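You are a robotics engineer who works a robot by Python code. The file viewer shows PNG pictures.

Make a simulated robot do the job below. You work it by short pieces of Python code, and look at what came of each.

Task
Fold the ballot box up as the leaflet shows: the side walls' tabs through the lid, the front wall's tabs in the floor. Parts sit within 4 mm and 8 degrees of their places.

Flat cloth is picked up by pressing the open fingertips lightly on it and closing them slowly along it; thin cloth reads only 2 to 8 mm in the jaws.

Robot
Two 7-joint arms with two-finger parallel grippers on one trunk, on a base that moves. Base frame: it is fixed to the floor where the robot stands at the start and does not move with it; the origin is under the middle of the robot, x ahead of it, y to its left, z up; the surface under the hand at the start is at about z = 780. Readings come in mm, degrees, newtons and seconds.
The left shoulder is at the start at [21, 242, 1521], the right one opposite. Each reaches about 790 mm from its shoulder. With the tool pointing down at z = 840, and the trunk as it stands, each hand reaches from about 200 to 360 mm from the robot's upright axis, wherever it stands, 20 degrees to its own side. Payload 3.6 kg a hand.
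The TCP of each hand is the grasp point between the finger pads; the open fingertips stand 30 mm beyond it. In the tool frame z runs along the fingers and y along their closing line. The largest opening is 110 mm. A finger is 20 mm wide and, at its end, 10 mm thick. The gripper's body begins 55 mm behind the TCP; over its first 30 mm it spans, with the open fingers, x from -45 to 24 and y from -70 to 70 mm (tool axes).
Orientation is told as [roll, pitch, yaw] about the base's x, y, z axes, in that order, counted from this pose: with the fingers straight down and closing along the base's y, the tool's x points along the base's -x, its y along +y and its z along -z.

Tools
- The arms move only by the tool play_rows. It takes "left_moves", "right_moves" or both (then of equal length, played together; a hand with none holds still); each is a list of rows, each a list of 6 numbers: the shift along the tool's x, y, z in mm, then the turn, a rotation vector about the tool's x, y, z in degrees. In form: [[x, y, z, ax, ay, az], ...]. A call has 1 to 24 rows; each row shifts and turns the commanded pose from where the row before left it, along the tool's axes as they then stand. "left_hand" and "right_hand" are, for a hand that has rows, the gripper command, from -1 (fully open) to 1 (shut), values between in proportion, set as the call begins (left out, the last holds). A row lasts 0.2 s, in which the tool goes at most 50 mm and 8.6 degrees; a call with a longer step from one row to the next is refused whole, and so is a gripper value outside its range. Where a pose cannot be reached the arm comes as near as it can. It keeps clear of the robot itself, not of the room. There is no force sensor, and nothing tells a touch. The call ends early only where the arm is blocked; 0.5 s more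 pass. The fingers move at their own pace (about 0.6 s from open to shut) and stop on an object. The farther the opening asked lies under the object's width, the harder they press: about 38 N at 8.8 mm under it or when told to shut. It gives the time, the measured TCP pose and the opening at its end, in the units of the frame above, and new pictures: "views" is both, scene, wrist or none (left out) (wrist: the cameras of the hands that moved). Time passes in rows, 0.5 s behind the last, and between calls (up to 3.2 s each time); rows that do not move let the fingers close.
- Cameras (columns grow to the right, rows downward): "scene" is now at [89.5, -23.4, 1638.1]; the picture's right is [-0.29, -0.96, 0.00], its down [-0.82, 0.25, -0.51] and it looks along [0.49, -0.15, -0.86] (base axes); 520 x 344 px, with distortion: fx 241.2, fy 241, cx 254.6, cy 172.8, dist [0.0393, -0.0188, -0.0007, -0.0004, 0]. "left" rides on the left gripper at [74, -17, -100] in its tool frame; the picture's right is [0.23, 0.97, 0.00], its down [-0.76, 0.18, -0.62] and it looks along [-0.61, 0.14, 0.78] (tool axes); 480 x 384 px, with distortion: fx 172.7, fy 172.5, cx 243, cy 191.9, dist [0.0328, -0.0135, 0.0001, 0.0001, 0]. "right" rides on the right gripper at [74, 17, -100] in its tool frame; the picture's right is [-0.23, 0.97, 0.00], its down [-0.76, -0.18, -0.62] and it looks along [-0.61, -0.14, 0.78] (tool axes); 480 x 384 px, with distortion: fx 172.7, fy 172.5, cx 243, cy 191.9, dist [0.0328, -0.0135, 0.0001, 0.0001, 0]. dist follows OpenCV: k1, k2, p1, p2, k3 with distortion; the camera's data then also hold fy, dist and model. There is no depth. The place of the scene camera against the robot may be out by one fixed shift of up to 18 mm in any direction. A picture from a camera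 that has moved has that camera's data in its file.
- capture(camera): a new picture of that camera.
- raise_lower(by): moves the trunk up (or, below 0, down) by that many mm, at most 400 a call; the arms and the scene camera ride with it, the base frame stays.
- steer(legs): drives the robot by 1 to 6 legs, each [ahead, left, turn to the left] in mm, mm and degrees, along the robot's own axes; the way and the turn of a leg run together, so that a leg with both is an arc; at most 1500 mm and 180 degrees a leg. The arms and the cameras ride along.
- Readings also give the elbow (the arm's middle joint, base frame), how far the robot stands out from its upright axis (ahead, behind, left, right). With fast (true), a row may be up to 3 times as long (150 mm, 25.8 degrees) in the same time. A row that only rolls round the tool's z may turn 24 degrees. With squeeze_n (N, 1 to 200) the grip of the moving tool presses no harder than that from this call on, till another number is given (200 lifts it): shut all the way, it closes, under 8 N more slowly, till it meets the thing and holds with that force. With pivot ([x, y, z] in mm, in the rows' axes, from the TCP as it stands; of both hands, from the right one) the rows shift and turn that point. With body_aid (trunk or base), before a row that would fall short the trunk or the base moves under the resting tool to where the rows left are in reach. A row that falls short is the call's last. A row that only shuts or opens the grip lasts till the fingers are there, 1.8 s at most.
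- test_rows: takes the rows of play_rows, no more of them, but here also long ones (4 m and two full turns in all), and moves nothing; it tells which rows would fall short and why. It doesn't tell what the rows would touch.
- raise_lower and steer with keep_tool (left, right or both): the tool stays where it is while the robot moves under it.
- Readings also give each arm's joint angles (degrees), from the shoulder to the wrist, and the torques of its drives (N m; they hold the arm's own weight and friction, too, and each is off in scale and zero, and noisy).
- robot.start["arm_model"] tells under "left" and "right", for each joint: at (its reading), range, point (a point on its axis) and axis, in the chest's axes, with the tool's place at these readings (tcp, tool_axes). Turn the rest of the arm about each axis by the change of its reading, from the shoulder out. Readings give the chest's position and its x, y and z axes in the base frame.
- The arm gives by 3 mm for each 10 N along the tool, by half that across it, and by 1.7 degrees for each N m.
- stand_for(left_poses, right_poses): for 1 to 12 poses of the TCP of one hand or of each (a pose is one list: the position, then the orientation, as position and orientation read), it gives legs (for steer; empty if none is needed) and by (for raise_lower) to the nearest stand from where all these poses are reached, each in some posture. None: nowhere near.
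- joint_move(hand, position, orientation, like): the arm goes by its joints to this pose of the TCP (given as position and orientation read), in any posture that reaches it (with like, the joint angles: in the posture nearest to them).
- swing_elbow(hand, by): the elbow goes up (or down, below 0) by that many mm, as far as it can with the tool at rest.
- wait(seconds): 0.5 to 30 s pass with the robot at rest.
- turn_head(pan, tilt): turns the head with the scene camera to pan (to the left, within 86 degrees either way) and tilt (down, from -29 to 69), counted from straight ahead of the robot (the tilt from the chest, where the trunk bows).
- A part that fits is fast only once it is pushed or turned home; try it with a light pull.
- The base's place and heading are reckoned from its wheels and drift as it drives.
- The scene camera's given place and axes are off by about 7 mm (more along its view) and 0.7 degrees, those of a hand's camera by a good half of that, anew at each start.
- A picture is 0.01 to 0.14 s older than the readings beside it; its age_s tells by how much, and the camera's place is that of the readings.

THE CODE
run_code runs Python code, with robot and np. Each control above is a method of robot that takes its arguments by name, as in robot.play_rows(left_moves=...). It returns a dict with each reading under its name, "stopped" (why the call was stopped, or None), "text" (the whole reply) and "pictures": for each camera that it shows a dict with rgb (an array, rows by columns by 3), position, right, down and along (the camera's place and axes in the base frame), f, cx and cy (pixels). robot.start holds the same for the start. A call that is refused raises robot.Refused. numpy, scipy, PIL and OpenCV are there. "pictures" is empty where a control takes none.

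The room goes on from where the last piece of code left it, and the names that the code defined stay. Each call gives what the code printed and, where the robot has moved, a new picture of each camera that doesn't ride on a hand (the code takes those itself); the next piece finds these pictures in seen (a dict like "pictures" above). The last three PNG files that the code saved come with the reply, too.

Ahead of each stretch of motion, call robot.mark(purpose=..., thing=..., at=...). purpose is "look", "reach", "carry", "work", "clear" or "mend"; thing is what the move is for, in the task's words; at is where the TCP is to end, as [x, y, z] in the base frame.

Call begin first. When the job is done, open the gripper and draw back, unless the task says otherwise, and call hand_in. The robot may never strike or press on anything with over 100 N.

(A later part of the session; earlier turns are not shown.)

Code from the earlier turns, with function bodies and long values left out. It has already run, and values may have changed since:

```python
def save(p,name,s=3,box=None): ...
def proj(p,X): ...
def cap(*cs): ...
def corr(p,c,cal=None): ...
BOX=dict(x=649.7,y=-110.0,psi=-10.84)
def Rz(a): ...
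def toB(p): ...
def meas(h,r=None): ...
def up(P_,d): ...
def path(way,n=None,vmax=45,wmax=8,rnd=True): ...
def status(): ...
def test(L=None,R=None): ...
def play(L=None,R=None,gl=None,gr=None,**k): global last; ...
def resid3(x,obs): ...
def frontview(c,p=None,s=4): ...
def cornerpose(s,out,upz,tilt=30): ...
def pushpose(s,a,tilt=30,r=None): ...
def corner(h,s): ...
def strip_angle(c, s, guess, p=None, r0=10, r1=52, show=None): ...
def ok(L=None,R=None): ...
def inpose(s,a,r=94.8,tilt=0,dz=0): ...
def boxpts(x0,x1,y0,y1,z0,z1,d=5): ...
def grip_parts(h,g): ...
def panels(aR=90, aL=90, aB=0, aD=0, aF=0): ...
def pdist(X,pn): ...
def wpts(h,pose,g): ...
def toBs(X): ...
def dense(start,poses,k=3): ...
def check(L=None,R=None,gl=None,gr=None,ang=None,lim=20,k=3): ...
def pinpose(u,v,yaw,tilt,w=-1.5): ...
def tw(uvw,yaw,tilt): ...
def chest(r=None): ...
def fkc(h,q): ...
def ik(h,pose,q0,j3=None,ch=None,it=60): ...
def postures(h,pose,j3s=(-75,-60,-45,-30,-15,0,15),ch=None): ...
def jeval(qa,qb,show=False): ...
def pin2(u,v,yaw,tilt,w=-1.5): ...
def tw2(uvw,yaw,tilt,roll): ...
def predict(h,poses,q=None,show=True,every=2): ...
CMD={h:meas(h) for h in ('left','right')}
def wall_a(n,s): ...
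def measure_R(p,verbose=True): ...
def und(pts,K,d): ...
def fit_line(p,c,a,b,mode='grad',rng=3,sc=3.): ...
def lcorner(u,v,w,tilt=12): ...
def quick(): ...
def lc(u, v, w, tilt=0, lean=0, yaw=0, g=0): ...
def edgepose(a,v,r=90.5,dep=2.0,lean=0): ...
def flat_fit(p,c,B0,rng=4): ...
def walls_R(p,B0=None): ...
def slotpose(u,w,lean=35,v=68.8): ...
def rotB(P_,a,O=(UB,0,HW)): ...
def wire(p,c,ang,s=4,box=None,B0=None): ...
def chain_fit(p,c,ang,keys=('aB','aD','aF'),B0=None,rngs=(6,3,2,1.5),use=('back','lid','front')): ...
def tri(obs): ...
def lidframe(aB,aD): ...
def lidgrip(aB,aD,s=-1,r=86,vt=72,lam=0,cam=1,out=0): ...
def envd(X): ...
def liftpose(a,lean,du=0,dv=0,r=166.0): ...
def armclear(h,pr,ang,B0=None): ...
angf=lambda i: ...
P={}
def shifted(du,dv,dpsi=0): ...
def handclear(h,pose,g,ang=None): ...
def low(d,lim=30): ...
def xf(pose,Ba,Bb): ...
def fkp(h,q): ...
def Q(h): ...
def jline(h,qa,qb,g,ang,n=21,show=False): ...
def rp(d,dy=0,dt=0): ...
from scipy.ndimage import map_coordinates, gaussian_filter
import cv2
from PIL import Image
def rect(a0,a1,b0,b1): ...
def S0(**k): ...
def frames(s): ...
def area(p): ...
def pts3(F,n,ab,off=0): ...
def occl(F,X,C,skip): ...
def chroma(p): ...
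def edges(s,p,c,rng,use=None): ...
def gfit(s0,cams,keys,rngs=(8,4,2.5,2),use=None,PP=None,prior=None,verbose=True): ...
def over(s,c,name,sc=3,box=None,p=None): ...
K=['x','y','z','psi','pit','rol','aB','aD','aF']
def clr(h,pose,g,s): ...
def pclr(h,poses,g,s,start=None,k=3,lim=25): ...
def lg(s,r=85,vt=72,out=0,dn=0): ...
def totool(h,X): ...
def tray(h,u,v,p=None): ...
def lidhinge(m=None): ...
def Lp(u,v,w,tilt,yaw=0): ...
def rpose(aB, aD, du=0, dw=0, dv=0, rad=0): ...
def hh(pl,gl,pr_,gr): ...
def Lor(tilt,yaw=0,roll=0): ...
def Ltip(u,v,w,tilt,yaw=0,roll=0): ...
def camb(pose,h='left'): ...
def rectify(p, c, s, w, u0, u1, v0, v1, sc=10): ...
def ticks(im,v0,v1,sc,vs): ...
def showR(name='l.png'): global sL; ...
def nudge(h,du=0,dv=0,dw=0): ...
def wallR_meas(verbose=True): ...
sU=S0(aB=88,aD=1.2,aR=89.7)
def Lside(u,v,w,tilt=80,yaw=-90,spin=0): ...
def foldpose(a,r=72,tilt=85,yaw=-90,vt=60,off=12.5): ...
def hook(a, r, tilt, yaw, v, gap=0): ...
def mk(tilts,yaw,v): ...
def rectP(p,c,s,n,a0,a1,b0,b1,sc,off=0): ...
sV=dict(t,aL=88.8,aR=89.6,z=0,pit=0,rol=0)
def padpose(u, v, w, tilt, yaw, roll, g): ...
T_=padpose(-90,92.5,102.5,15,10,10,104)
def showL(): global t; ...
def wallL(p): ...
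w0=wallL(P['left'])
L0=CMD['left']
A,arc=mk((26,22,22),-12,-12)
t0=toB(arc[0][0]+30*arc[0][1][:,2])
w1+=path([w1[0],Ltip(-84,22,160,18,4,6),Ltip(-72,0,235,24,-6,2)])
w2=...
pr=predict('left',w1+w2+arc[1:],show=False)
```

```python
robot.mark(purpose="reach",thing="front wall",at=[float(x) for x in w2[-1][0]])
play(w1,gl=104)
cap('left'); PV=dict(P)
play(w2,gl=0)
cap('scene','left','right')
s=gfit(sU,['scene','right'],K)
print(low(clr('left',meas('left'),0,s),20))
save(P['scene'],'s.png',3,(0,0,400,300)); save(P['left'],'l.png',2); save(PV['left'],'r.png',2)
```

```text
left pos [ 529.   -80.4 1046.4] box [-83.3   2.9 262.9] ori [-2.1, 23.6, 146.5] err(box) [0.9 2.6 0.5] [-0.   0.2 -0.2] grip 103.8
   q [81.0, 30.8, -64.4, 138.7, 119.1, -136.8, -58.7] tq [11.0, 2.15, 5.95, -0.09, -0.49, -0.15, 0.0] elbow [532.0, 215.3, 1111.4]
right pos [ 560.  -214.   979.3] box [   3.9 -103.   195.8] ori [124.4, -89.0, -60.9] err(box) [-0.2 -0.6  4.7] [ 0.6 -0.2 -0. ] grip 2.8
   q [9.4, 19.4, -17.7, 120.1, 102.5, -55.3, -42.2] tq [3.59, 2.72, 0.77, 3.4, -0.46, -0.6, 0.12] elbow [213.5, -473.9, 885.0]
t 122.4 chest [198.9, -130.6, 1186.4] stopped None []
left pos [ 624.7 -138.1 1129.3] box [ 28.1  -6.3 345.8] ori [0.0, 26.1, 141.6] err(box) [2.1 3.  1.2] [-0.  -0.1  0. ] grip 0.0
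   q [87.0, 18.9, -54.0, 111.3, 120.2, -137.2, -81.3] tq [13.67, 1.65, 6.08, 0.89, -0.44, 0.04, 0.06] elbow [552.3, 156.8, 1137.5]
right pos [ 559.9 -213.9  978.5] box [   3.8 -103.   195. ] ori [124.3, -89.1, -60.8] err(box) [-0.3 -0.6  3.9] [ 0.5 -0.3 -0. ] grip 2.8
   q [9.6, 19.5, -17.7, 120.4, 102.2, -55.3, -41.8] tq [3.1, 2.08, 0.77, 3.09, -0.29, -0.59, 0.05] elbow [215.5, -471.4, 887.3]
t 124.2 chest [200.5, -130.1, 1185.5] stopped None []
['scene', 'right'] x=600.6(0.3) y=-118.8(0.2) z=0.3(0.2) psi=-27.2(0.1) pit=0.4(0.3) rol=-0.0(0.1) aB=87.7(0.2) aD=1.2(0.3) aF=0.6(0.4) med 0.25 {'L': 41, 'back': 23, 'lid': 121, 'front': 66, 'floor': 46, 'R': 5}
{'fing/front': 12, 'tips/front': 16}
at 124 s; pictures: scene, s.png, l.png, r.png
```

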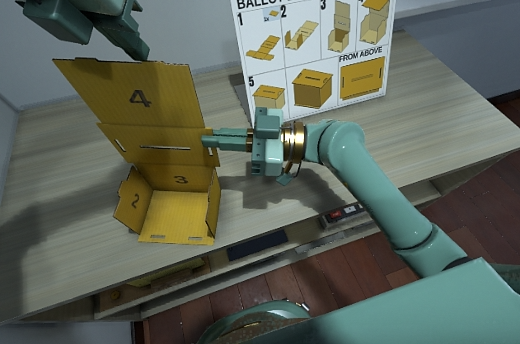

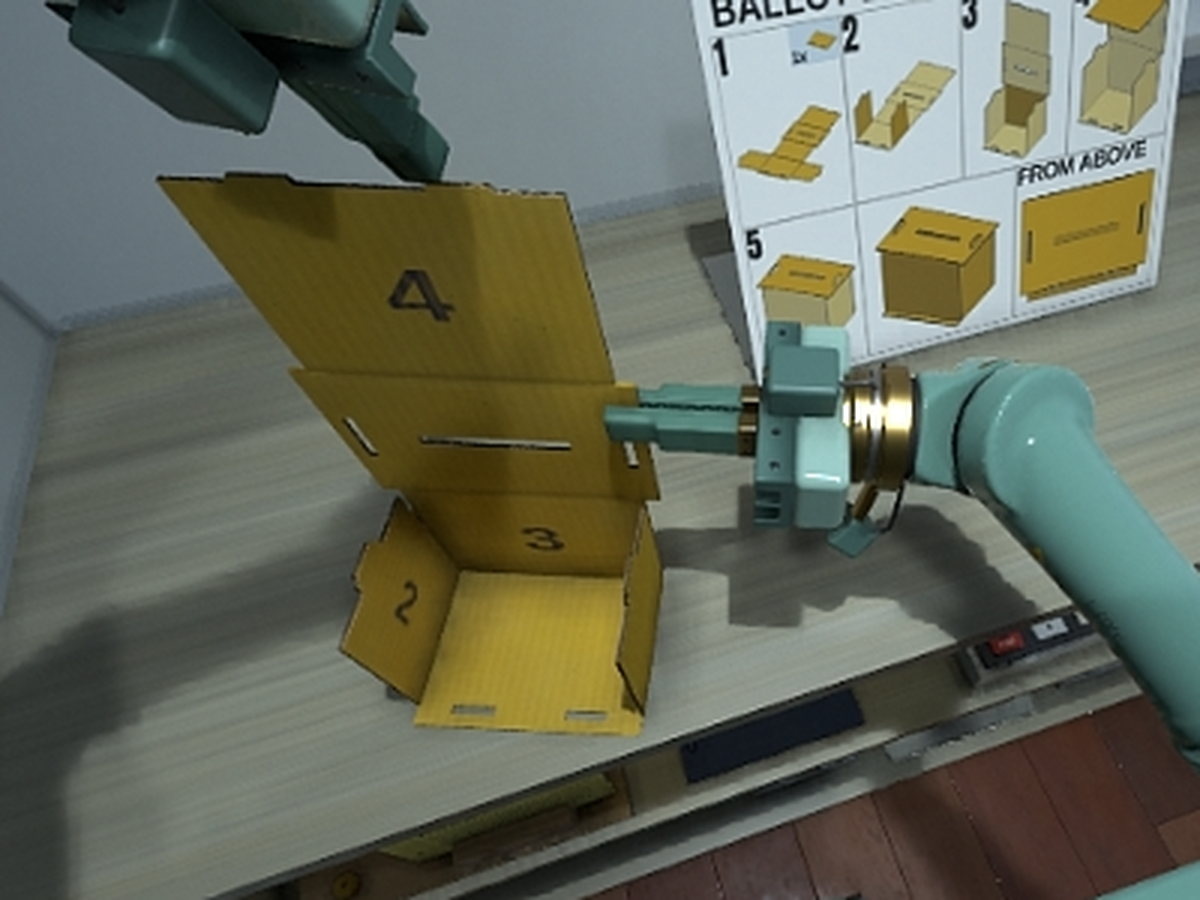

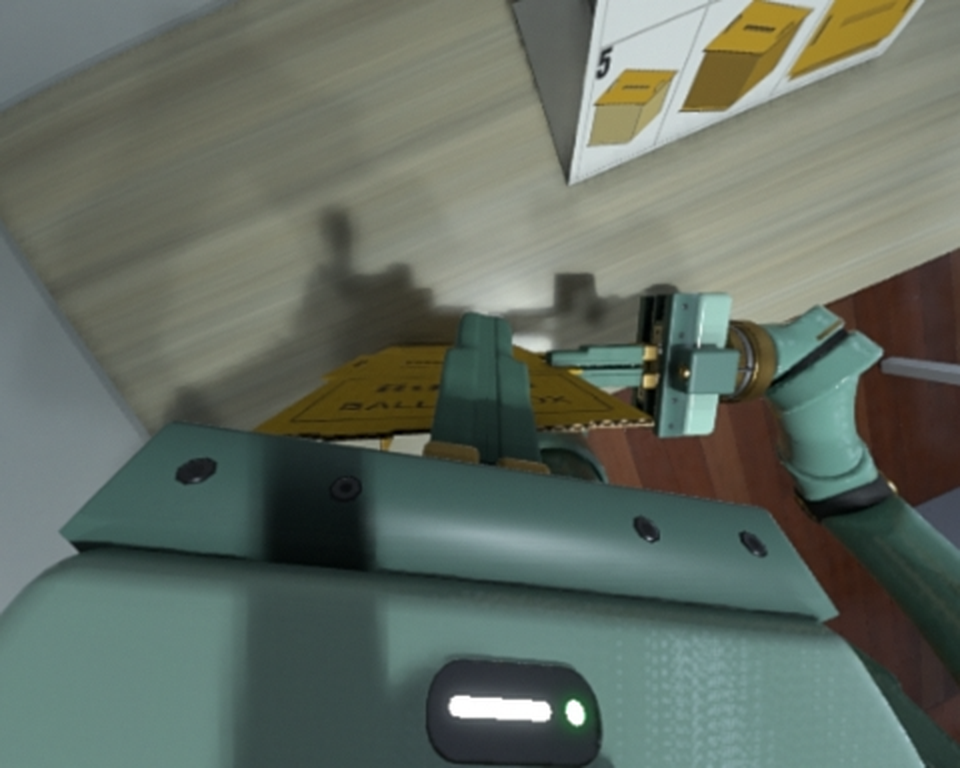

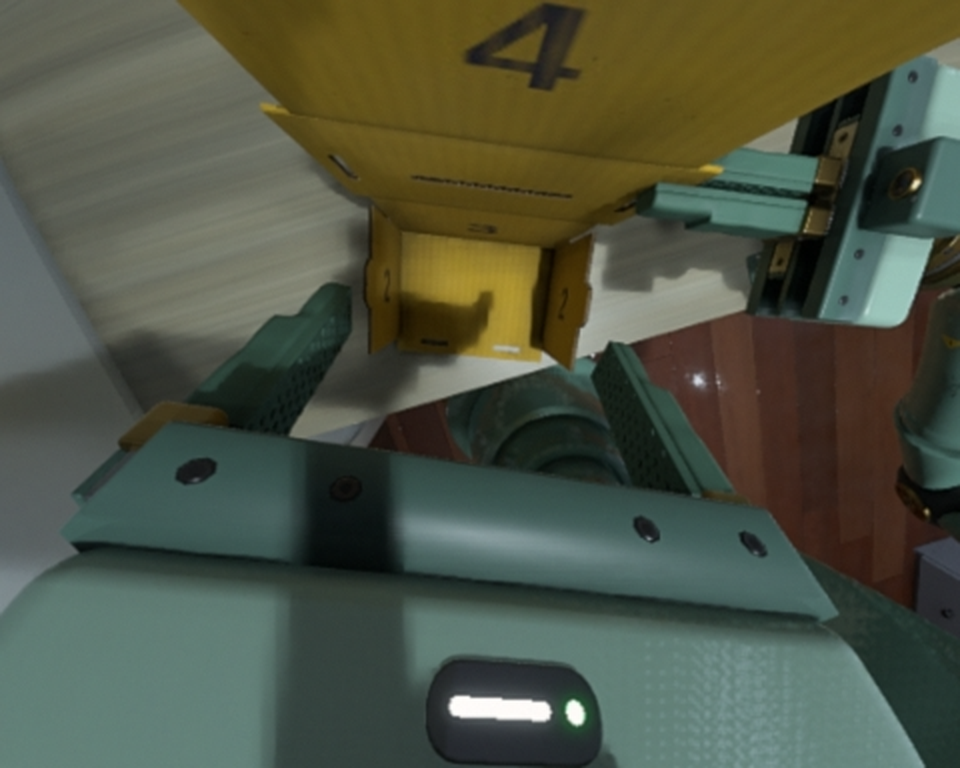

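```python
HFu,HFw=float(toB(frames(s)['front'][0])[0]),float(toB(frames(s)['front'][0])[2]); print(HFu,HFw)
def hk(a): return hook(a,float(np.interp(a,[0,60,137],[97,84,72])),float(np.interp(a,[0,60,137],[26,22,22])),-12,-12)
As=[4,15,28,42,56,70,84,98,110,120,127]
arc=[hk(a) for a in As]
print([np.round(toB(p_[0]+30*p_[1][:,2])[[0,2]]).astype(int).tolist() for p_ in arc])
pr=predict('left',arc,show=False); print([int(x[2][1]) for x in pr],'hands',round(min(hh(p_,0,CMD['right'],3) for p_ in arc)))
print(pclr('left',arc,0,lambda i:dict(s,aF=float(np.interp(i,range(12),[0]+As))),lim=25))
ok(arc)
robot.mark(purpose="work",thing="front wall",at=[float(x) for x in hk(135)[0]])
play(arc)
cap('scene','left','right')
s=gfit(dict(s,aF=125),['scene','right'],K,rngs=(12,8,4,2.5,2))
s2=gfit(s,['right'],['aF'],use=('front',))
over(s,'scene','s.png',3,(0,0,400,300)); save(P['left'],'l.png',2); over(s2,'right','r.png',2)
```

```text
4.676304828021589 221.23982260434252
[[19, 319], [-3, 316], [-27, 308], [-45, 295], [-60, 277], [-70, 257], [-75, 236], [-73, 214], [-68, 198], [-62, 187], [-57, 181]]
[165, 177, 188, 196, 202, 207, 210, 210, 209, 207, 205] hands 65
{'tips/front': (-1.5, 7.0), 'fing/front': (-1.4, 1.3)}
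every row is in reach
left pos [538.3 -97.9 992.1] box [-67.2  -8.7 208.6] ori [0.1, 21.8, 141.8] err(box) [ 0.9  1.  -0.2] [-0.   0.2  0.2] grip 0.0
   q [67.0, 28.9, -62.0, 134.1, 105.7, -133.0, -75.0] tq [10.63, 1.0, 5.76, 0.99, -0.65, -0.13, 0.01] elbow [506.0, 208.0, 1044.2]
right pos [ 558.4 -214.8  978.6] box [   2.8 -104.4  195.1] ori [131.3, -89.5, -68.1] err(box) [-1.3 -2.1  4. ] [ 0.3 -0.6 -0.3] grip 2.8
   q [9.4, 19.4, -17.6, 120.2, 102.1, -55.2, -42.3] tq [2.3, 1.73, -0.11, 4.22, -0.11, -0.72, 0.23] elbow [212.4, -471.3, 885.9]
t 126.8 chest [198.8, -131.1, 1186.7] stopped None []
['scene', 'right'] x=601.8(0.3) y=-119.1(0.3) z=-1.0(0.3) psi=-27.9(0.1) pit=0.6(0.4) rol=-0.2(0.1) aB=86.6(0.3) aD=2.2(0.3) aF=127.1(0.3) med 0.34 {'L': 33, 'back': 20, 'lid': 69, 'front': 46, 'floor': 47, 'R': 5}
['right'] aF=127.1(0.1) med 0.71 {'front': 43}
at 127 s; pictures: scene, s.png, l.png, r.png
```

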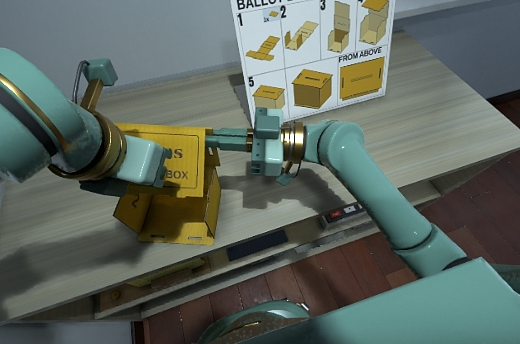

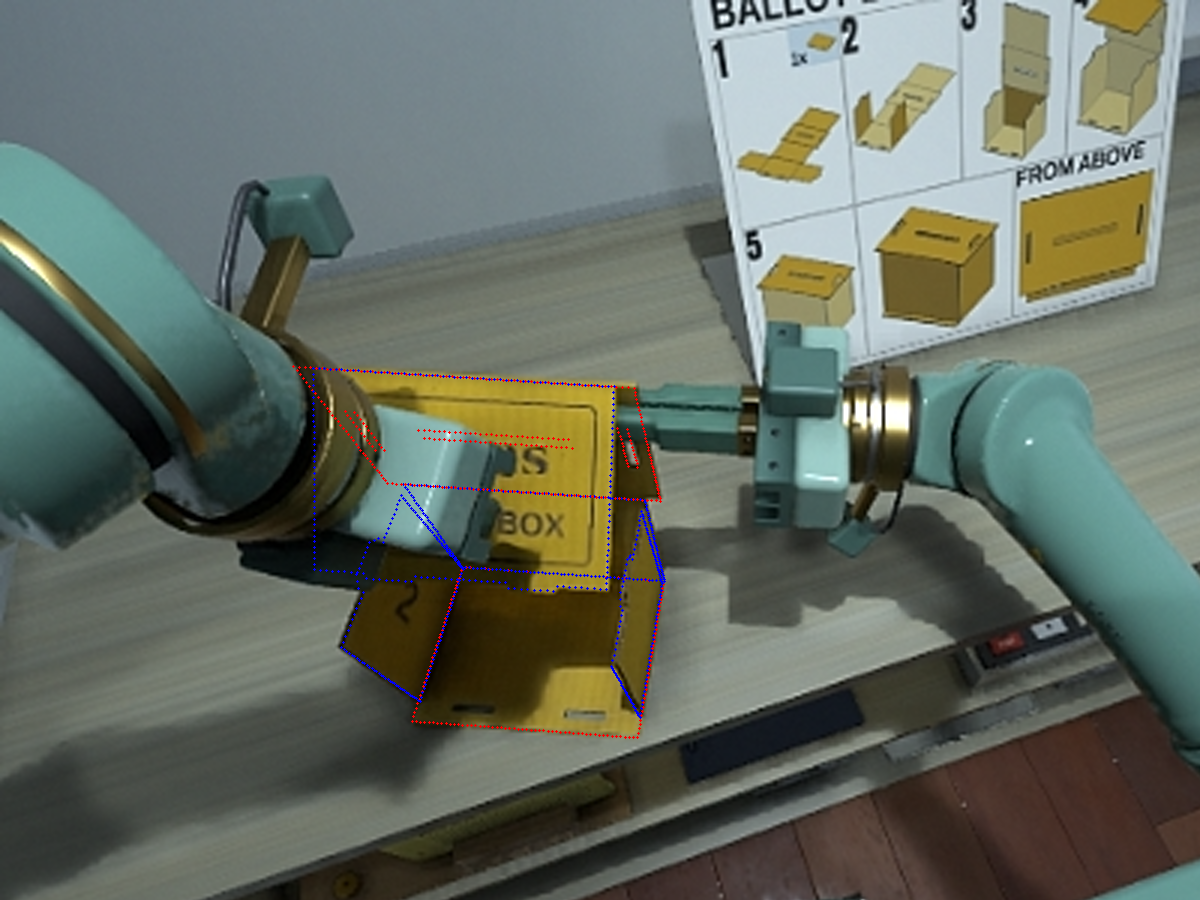

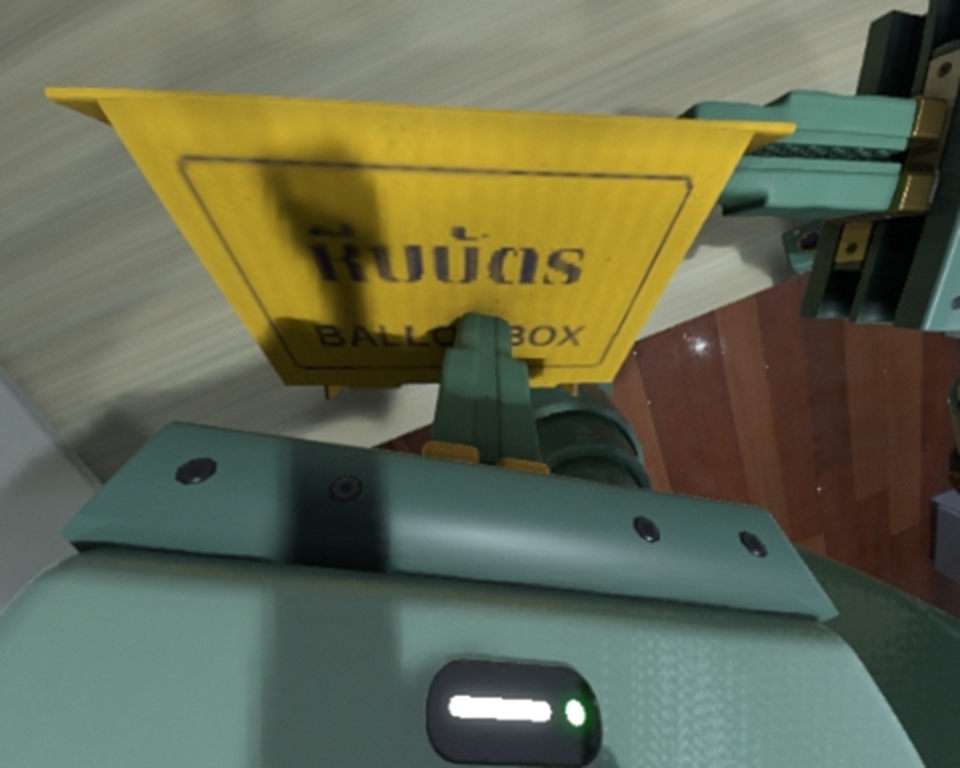

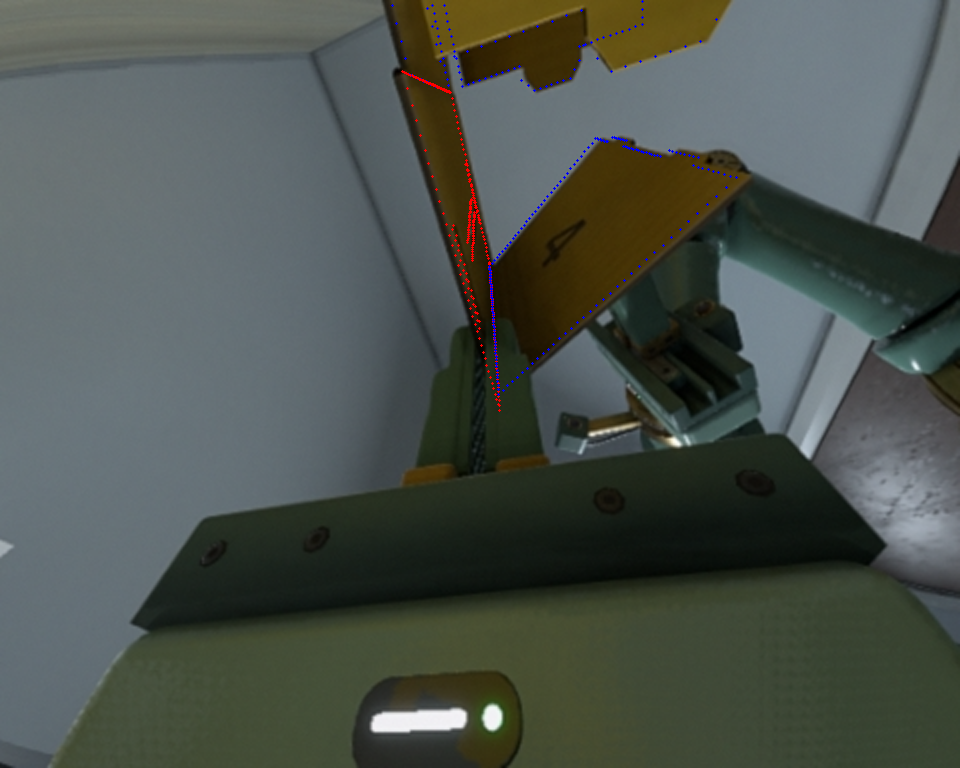

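```python
play([hk(131),hk(134.5)])
cap('scene','left','right')
s=gfit(dict(s,aF=134),['scene','right'],K)
s3=gfit(s,['scene'],K)
over(s,'right','r.png',2); save(P['left'],'l.png',2)
```

```text
left pos [543.3 -99.5 986.3] box [-62.   -7.9 202.8] ori [0.1, 21.9, 141.8] err(box) [ 0.5  1.8 -0.2] [-0.1  0.1  0.2] grip 0.0
   q [65.7, 28.5, -61.7, 133.1, 103.9, -132.6, -76.7] tq [10.56, 1.12, 5.54, 1.49, -0.61, -0.01, -0.03] elbow [507.3, 207.9, 1040.8]
right pos [ 558.3 -214.9  978.6] box [   2.8 -104.6  195.1] ori [132.0, -89.3, -68.7] err(box) [-1.3 -2.2  4. ] [ 0.5 -0.5 -0.2] grip 2.8
   q [9.4, 19.4, -17.6, 120.2, 102.0, -55.1, -42.3] tq [2.65, 1.72, -0.32, 3.87, -0.07, -0.76, 0.29] elbow [212.4, -471.3, 885.9]
t 127.5 chest [198.7, -131.1, 1186.7] stopped None []
['scene', 'right'] x=601.7(0.3) y=-119.0(0.3) z=-1.6(0.3) psi=-28.0(0.1) pit=-0.0(0.3) rol=-0.2(0.1) aB=87.1(0.3) aD=2.0(0.3) aF=133.5(0.2) med 0.27 {'back': 19, 'lid': 70, 'floor': 47, 'L': 33, 'front': 41, 'R': 4}
['scene'] x=602.7(0.4) y=-118.1(0.4) z=-3.7(1.2) psi=-27.3(0.2) pit=-0.5(0.4) rol=-0.3(0.3) aB=85.6(0.8) aD=5.8(1.4) aF=142.8(2.7) med 0.12 {'L': 22, 'back': 15, 'lid': 18, 'front': 2, 'floor': 46}
at 127 s; pictures: scene, r.png, l.png
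```

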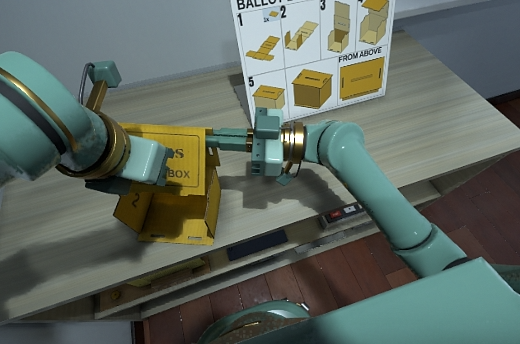

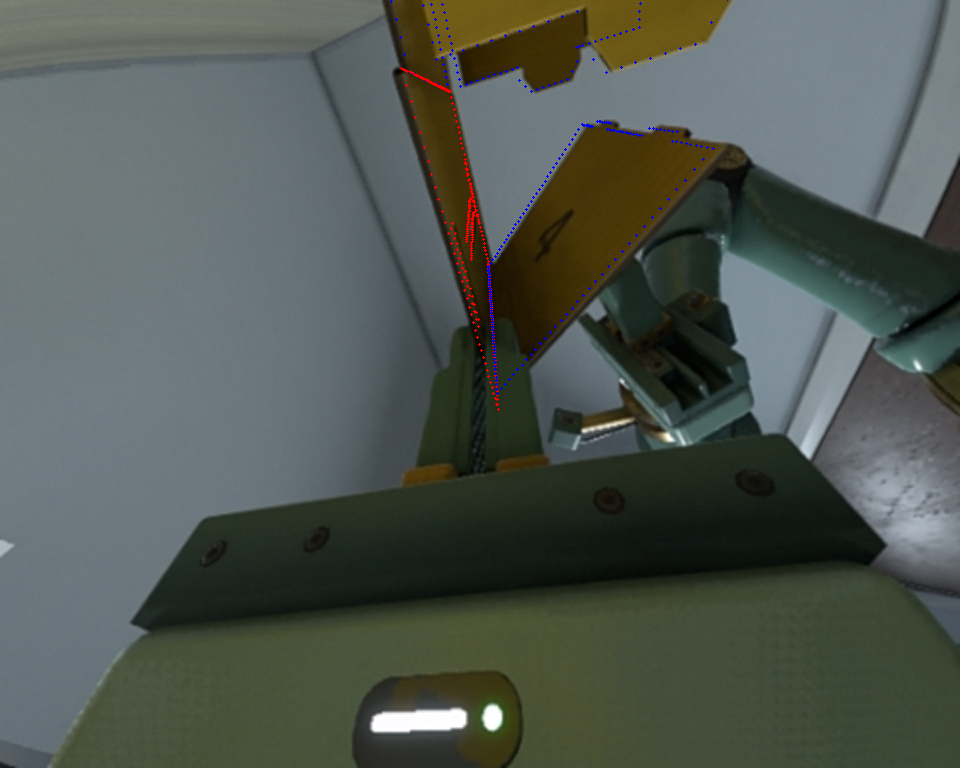

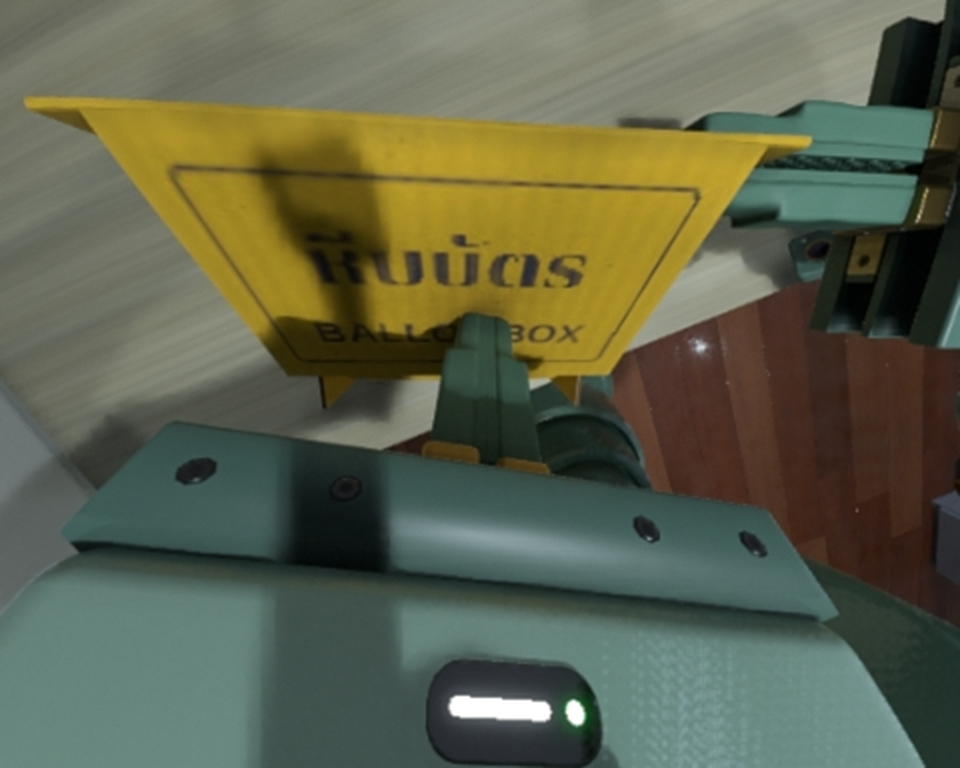

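```python
back=[hk(137),hk(137),hk(128),hk(116),hk(104),hk(93),hk(84)]
back.append(up(back[-1],12))
ok(back)
play(back)
cap('scene','left','right')
s=gfit(dict(s,aF=96),['scene','right'],K,rngs=(14,8,4,2.5,2))
over(s,'scene','s.png',3,(0,0,400,300)); over(s,'right','r.png',2); save(P['left'],'l.png',2)
```

```text
every row is in reach
left pos [ 522.   -89.4 1058.8] box [-85.5  -8.3 275.3] ori [0.1, 21.9, 141.9] err(box) [-0.   1.4 -0.1] [-0.1  0.1  0.3] grip 0.0
   q [82.9, 30.3, -62.6, 137.2, 121.9, -132.4, -65.9] tq [11.13, 0.69, 5.83, -0.48, -0.49, -0.15, -0.04] elbow [534.9, 212.0, 1122.4]
right pos [ 560.3 -213.9  978.5] box [   4.1 -102.8  195. ] ori [126.0, -89.1, -62.7] err(box) [ 0.1 -0.4  3.9] [ 0.5 -0.3 -0.2] grip 2.8
   q [9.4, 19.4, -17.7, 120.3, 102.2, -55.3, -42.1] tq [3.75, 2.88, 0.54, 3.54, -0.37, -0.63, 0.18] elbow [212.4, -471.3, 885.9]
t 129.4 chest [198.9, -131.2, 1186.3] stopped None []
['scene', 'right'] x=600.6(0.5) y=-118.8(0.3) z=-1.0(0.3) psi=-27.7(0.1) pit=0.4(0.4) rol=-0.2(0.1) aB=86.8(0.2) aD=2.2(0.4) aF=91.3(0.5) med 0.33 {'L': 35, 'back': 20, 'lid': 74, 'front': 53, 'floor': 47, 'R': 5}
at 129 s; pictures: scene, s.png, r.png, l.png
```

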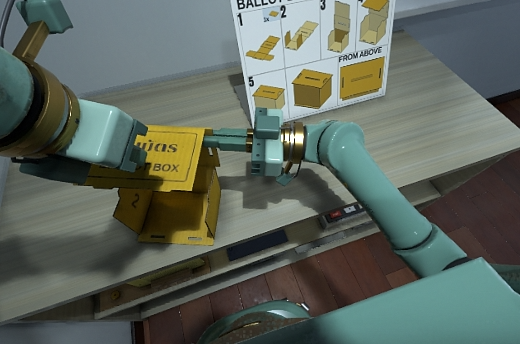

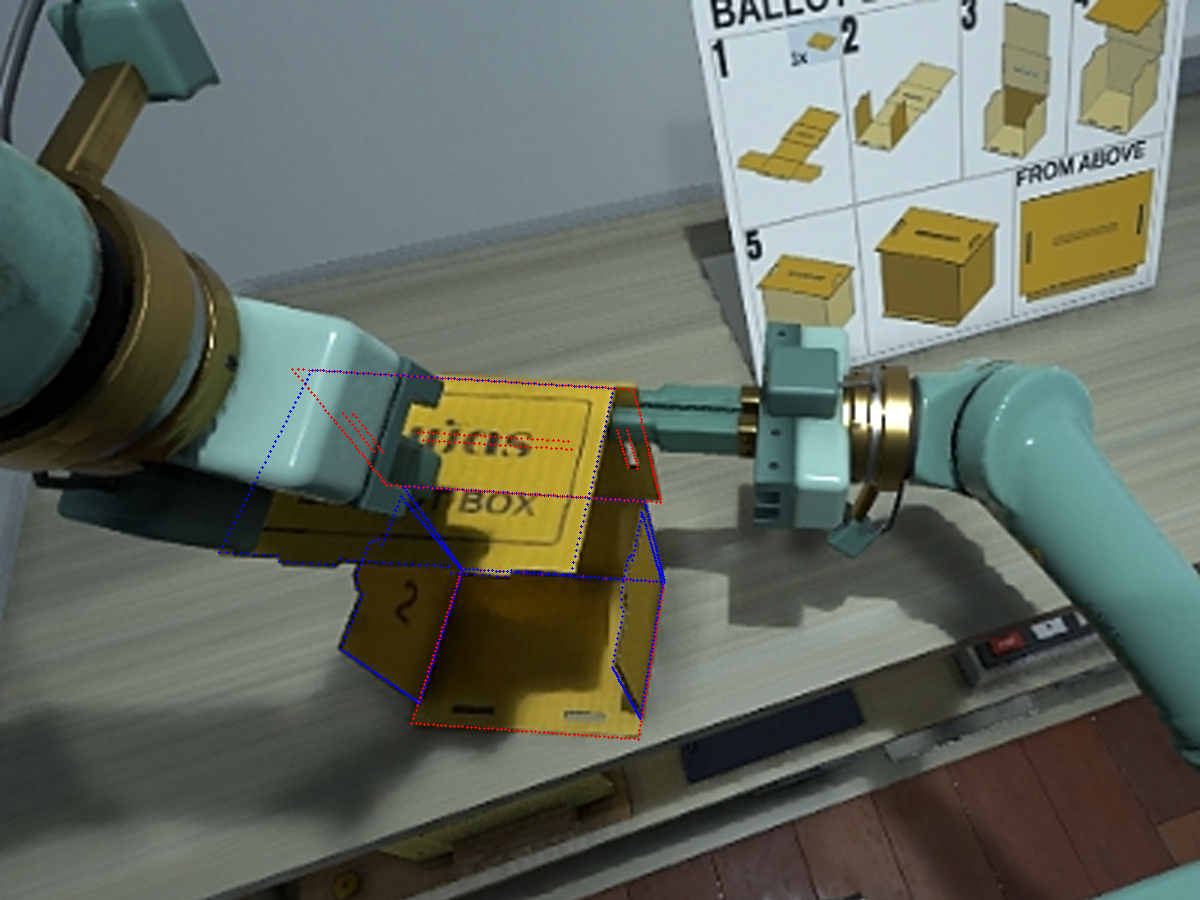

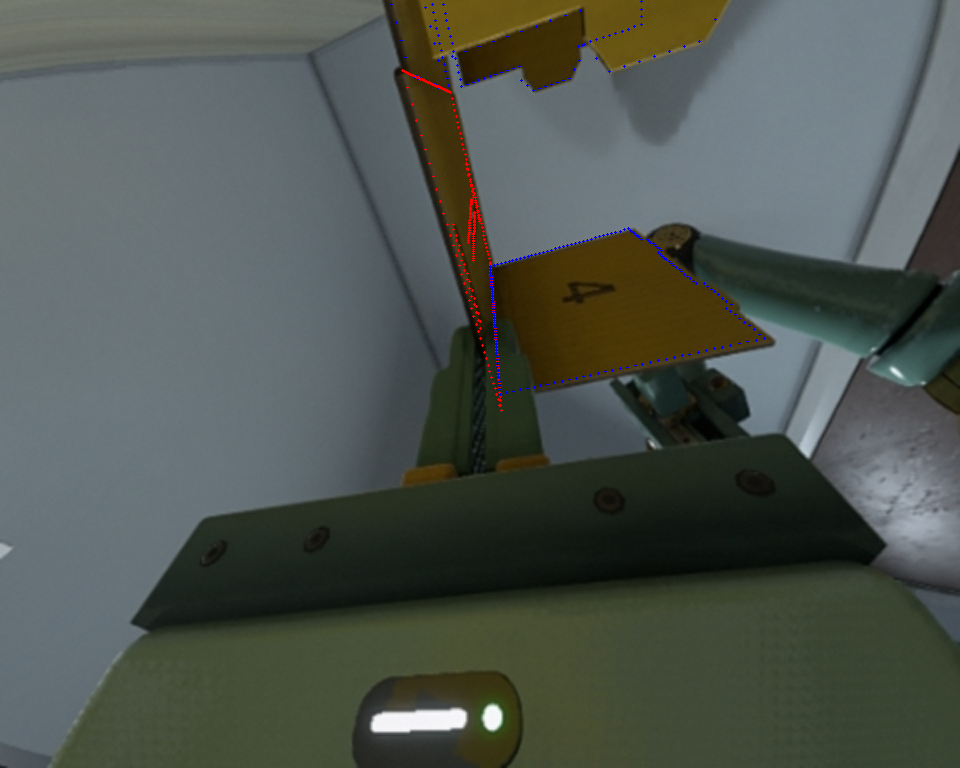

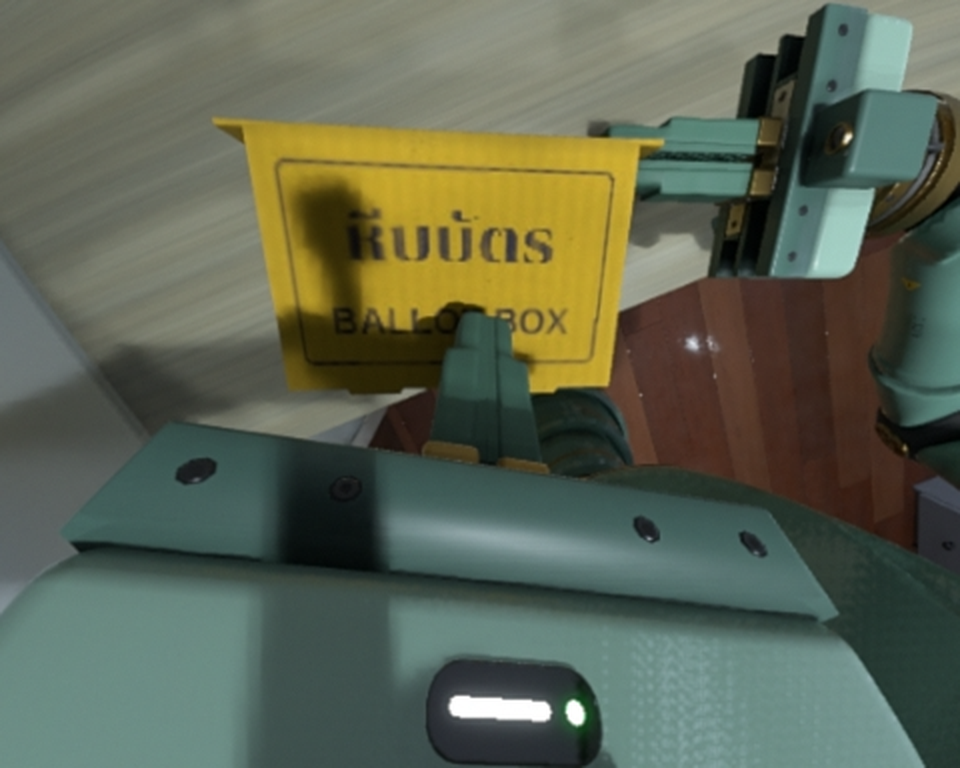

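```python
p=P['right']; pc=corr(p,'right'); mR=meas('right')
def toolplane(p,h,z,x0,x1,y0,y1,sc,m=None):
    m=m or meas(h); pc=corr(p,h)
    Xg,Yg=np.meshgrid(np.arange(x1,x0,-1/sc),np.arange(y0,y1,1/sc),indexing='ij')
    X=m[0]+np.c_[Xg.ravel(),Yg.ravel(),np.full(Xg.size,z)]@m[1].T
    x=proj(pc,X).reshape(*Xg.shape,2).astype(np.float32)
    im=cv2.remap(p['rgb'],x[...,0],x[...,1],cv2.INTER_CUBIC); im=np.clip(im*1.7,0,255).astype(np.uint8)
    for xx in range(int(np.ceil(x0/10)*10),x1,10):
        for yy in range(int(np.ceil(y0/10)*10),y1,10): cv2.circle(im,(int((yy-y0)*sc),int((x1-xx)*sc)),2,(255,0,0) if xx and yy else (0,255,255),-1)
    return im
Image.fromarray(toolplane(p,'right',20.3,-45,30,-20,125,8)).save('r.png')
# the left camera looks down on the finger and the front wall's edge
Image.fromarray(cv2.resize(P['left']['rgb'][45:125,280:400],None,fx=9,fy=9,interpolation=cv2.INTER_CUBIC)).save('l.png')
```

```text
at 129 s; pictures: r.png, l.png
```

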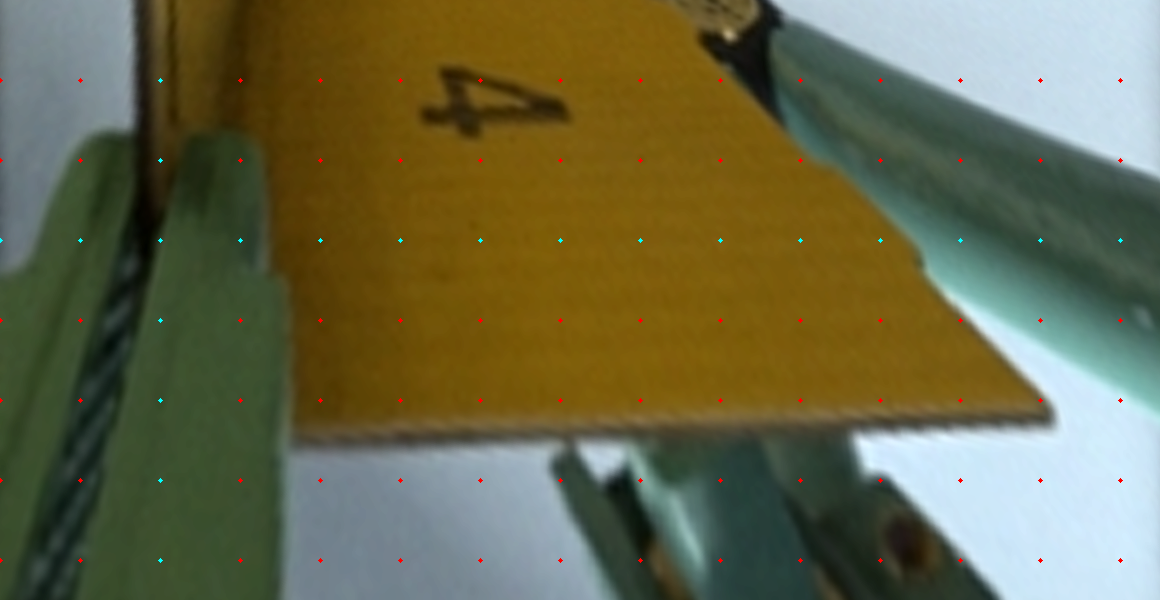

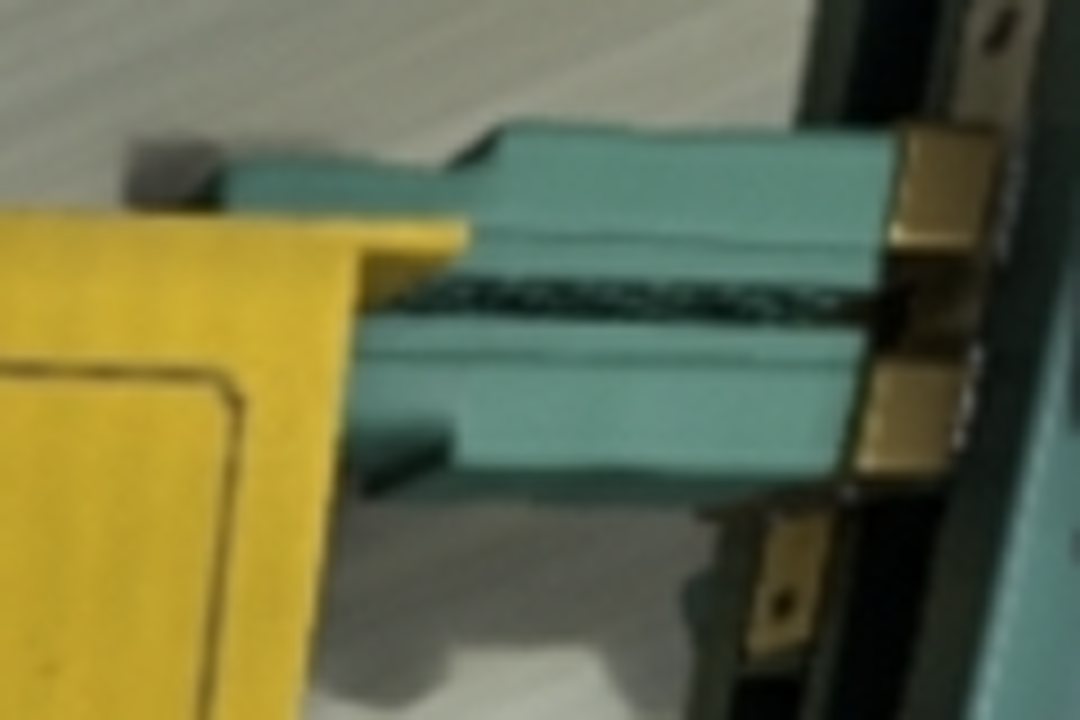

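```python
def frontang(p=None):
    p=p or P['right']; im=toolplane(p,'right',20.3,-45,90,-20,125,4).astype(float); best=None
    # dark near edge of the front wall: scan rays from the hinge
    out=[]
    for rr in (45,70,95):
        aa=np.arange(80,146,.1); x=-25.1-rr*np.cos(np.radians(aa)); y=rr*np.sin(np.radians(aa))
        ch=map_coordinates((im[...,0]-im[...,2])/(im.sum(2)+20),[(90-x)*4,(y+20)*4],order=1)
        i=np.nonzero(ch>.25)[0]; out.append(round(float(aa[i[0]]),1) if len(i) else None)
    return out
print(frontang())
w_=[hk(92),hk(104),hk(116),hk(127),hk(135),hk(139)]
ok(w_)
play(w_)
cap('right'); print(frontang())
Image.fromarray(toolplane(P['right'],'right',20.3,-45,70,-20,125,7)).save('r.png')
```

```text
[93.4, 85.7, 80.8]
every row is in reach
left pos [ 547.4 -101.5  982.4] box [-57.4  -7.8 198.9] ori [0.1, 21.8, 141.7] err(box) [ 1.4  1.8 -0.4] [-0.   0.2  0.1] grip 0.0
   q [63.7, 27.7, -60.4, 132.1, 103.1, -133.7, -77.9] tq [10.84, 2.22, 5.77, 1.38, -0.78, -0.37, 0.01] elbow [500.1, 201.1, 1031.7]
right pos [ 560.2 -213.9  979.6] box [   4.  -102.8  196.1] ori [132.1, -89.1, -69.0] err(box) [-0.  -0.5  5. ] [ 0.6 -0.3 -0.4] grip 2.8
   q [9.4, 19.3, -17.6, 120.2, 102.0, -55.1, -42.2] tq [2.44, 1.72, -0.01, 4.28, -0.1, -0.69, 0.23] elbow [212.4, -471.3, 885.9]
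t 130.9 chest [198.8, -131.3, 1186.5] stopped None []
[141.5, 85.6, 139.7]
at 131 s; pictures: scene, r.png
```

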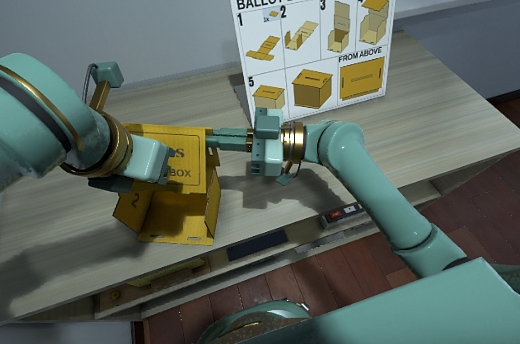

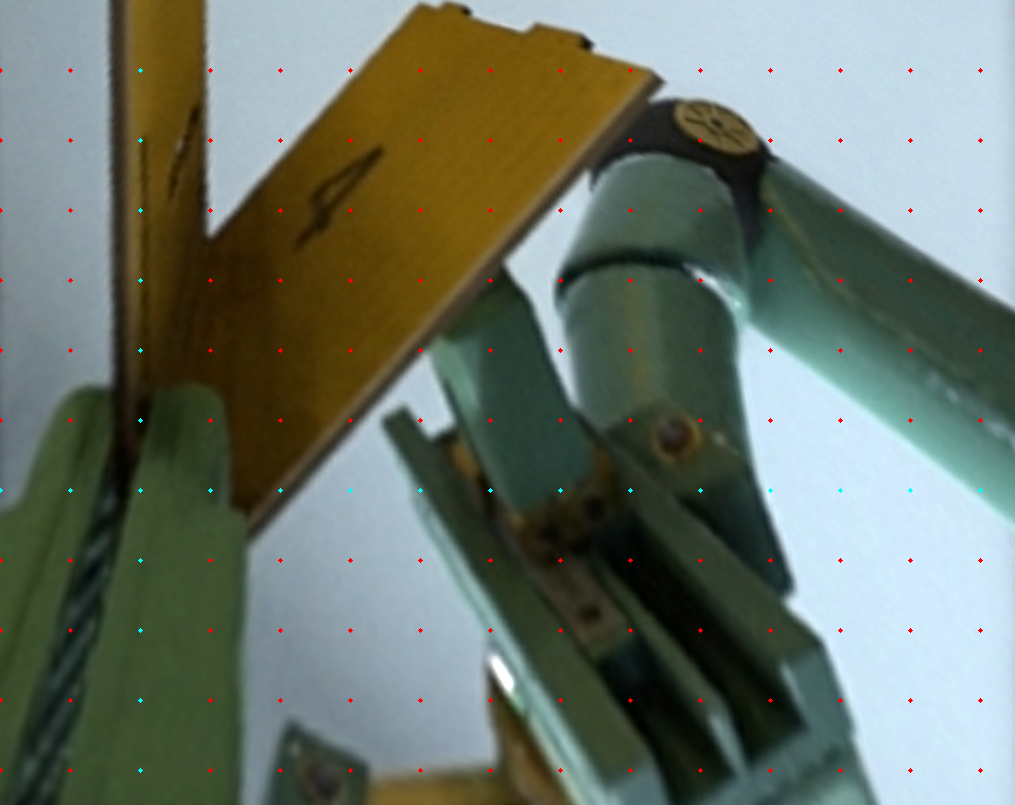

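```python
play([hk(140.6)])
r=robot.wait(seconds=2.0); last=r; status()
cap('right'); print(frontang())
Image.fromarray(toolplane(P['right'],'right',20.3,-45,70,-20,125,7)).save('r.png')
```

```text
left pos [ 546.6 -100.9  982.4] box [-58.4  -7.7 198.9] ori [0.1, 21.9, 141.9] err(box) [-0.6  2.   0.7] [-0.1  0.1  0.3] grip 0.0
   q [63.7, 27.6, -60.5, 131.9, 102.8, -133.7, -77.9] tq [10.5, 0.82, 5.38, 1.51, -0.65, -0.01, -0.06] elbow [500.1, 201.1, 1031.7]
right pos [ 560.2 -214.   979.5] box [   4.1 -102.9  196. ] ori [130.7, -89.2, -67.6] err(box) [ 0.  -0.5  4.9] [ 0.5 -0.4 -0.4] grip 2.8
   q [9.3, 19.3, -17.6, 120.3, 102.0, -55.1, -42.2] tq [2.96, 2.46, -0.47, 4.26, -0.07, -0.77, 0.23] elbow [212.4, -471.3, 885.9]
t 131.4 chest [198.9, -131.0, 1186.5] stopped None []
left pos [ 546.6 -101.1  982.3] box [-58.3  -7.8 198.8] ori [0.1, 21.9, 142.0] err(box) [-0.5  1.8  0.6] [-0.1  0.1  0.4] grip 0.0
   q [63.7, 27.5, -60.5, 131.8, 102.8, -133.7, -77.9] tq [11.06, 0.61, 5.24, 1.76, -0.37, 0.11, -0.01] elbow [501.4, 201.4, 1031.2]
right pos [ 560.  -214.1  979.5] box [   4.  -103.1  196. ] ori [130.8, -89.3, -67.7] err(box) [-0.1 -0.7  4.9] [ 0.5 -0.5 -0.4] grip 2.8
   q [9.3, 19.3, -17.6, 120.3, 102.0, -55.1, -42.2] tq [3.34, 2.41, -0.3, 4.08, 0.01, -0.77, 0.17] elbow [212.4, -471.3, 885.9]
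t 133.4 chest [198.9, -131.1, 1186.5] stopped None []
[143.0, 85.7, 141.0]
at 133 s; pictures: scene, r.png
```

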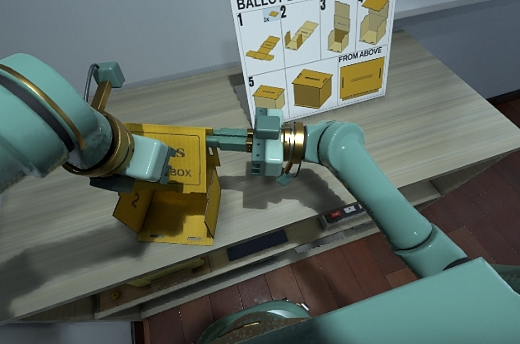

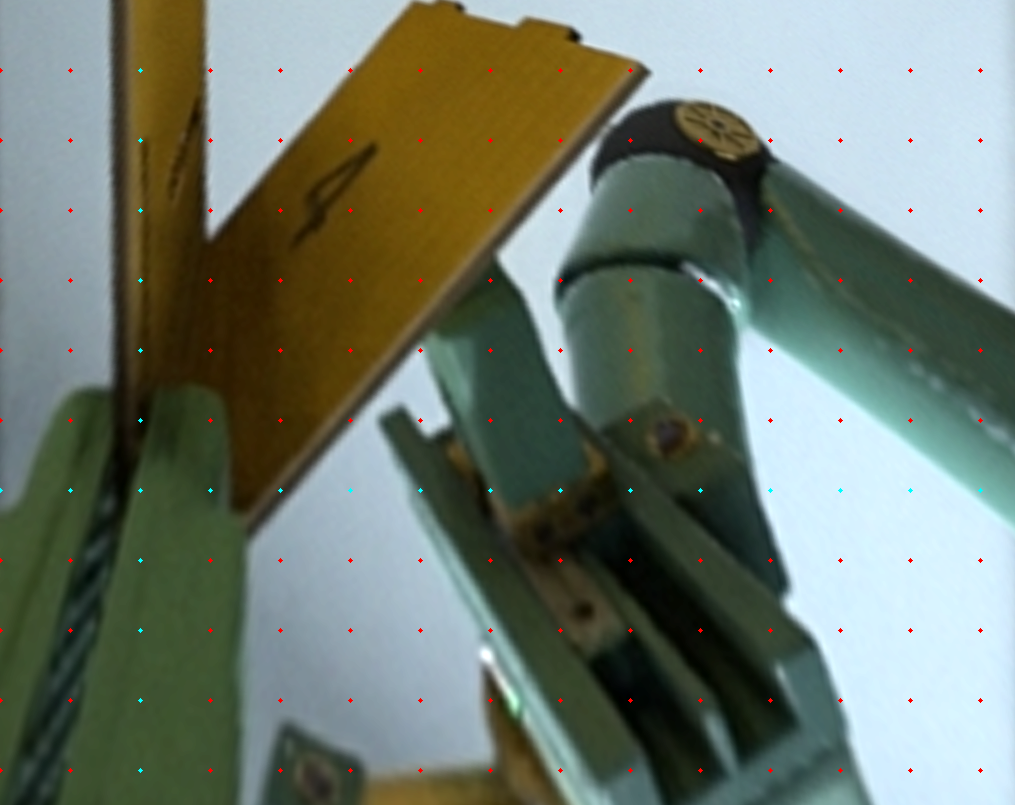

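```python
play([hk(143)])
cap('right'); print(frontang())
```

```text
left pos [ 548.4 -102.4  980.2] box [-56.1  -8.2 196.7] ori [0.1, 21.9, 141.9] err(box) [-0.1  1.5  0.3] [-0.1  0.1  0.3] grip 0.0
   q [63.3, 27.5, -60.3, 131.6, 102.4, -133.5, -78.5] tq [10.7, 1.5, 5.25, 1.04, -0.6, -0.14, -0.02] elbow [500.5, 202.8, 1027.7]
right pos [ 560.2 -214.1  979.5] box [   4.1 -103.   196. ] ori [136.4, -89.3, -73.5] err(box) [ 0.  -0.6  4.9] [ 0.5 -0.5 -0.6] grip 2.8
   q [9.3, 19.3, -17.6, 120.3, 101.9, -55.1, -42.3] tq [3.11, 2.31, -0.38, 4.47, 0.06, -0.77, 0.26] elbow [212.4, -471.3, 885.9]
t 133.9 chest [198.7, -131.2, 1186.5] stopped None []
[143.8, 85.6, 142.0]
at 134 s; pictures: scene
```

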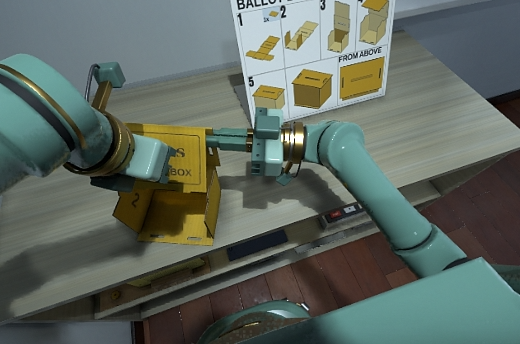

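```python
back=[hk(137),hk(128),hk(116),hk(104),hk(95),hk(86)]
play(back)
cap('scene','left','right'); print(frontang())
s=gfit(dict(s,aF=96),['scene','right'],K,rngs=(10,6,4,2.5,2))
Image.fromarray(toolplane(P['right'],'right',20.3,-45,30,-20,125,8)).save('r.png')
```

```text
left pos [ 521.   -88.9 1043.7] box [-86.6  -8.3 260.2] ori [0.2, 21.9, 141.9] err(box) [-1.   1.4 -0.4] [-0.2  0.1  0.2] grip 0.0
   q [78.5, 29.9, -62.2, 137.7, 119.2, -134.3, -65.9] tq [11.78, 1.94, 6.12, 0.14, -0.27, -0.06, -0.04] elbow [529.2, 209.4, 1100.3]
right pos [ 560.8 -213.2  979.4] box [   4.3 -101.9  195.9] ori [126.2, -89.1, -62.9] err(box) [0.2 0.4 4.8] [ 0.5 -0.3 -0.2] grip 2.8
   q [9.4, 19.4, -17.7, 120.1, 102.3, -55.3, -42.3] tq [3.61, 2.82, 0.56, 3.72, -0.35, -0.59, 0.16] elbow [212.4, -471.3, 885.9]
t 135.6 chest [198.7, -131.1, 1187.0] stopped None []
[109.1, 85.7, 108.0]
['scene', 'right'] x=600.2(0.4) y=-118.4(0.3) z=-1.1(0.3) psi=-27.9(0.1) pit=0.4(0.4) rol=-0.3(0.1) aB=86.5(0.3) aD=2.5(0.4) aF=106.8(0.4) med 0.32 {'L': 33, 'back': 19, 'lid': 68, 'front': 54, 'floor': 47, 'R': 5}
at 136 s; pictures: scene, r.png
```

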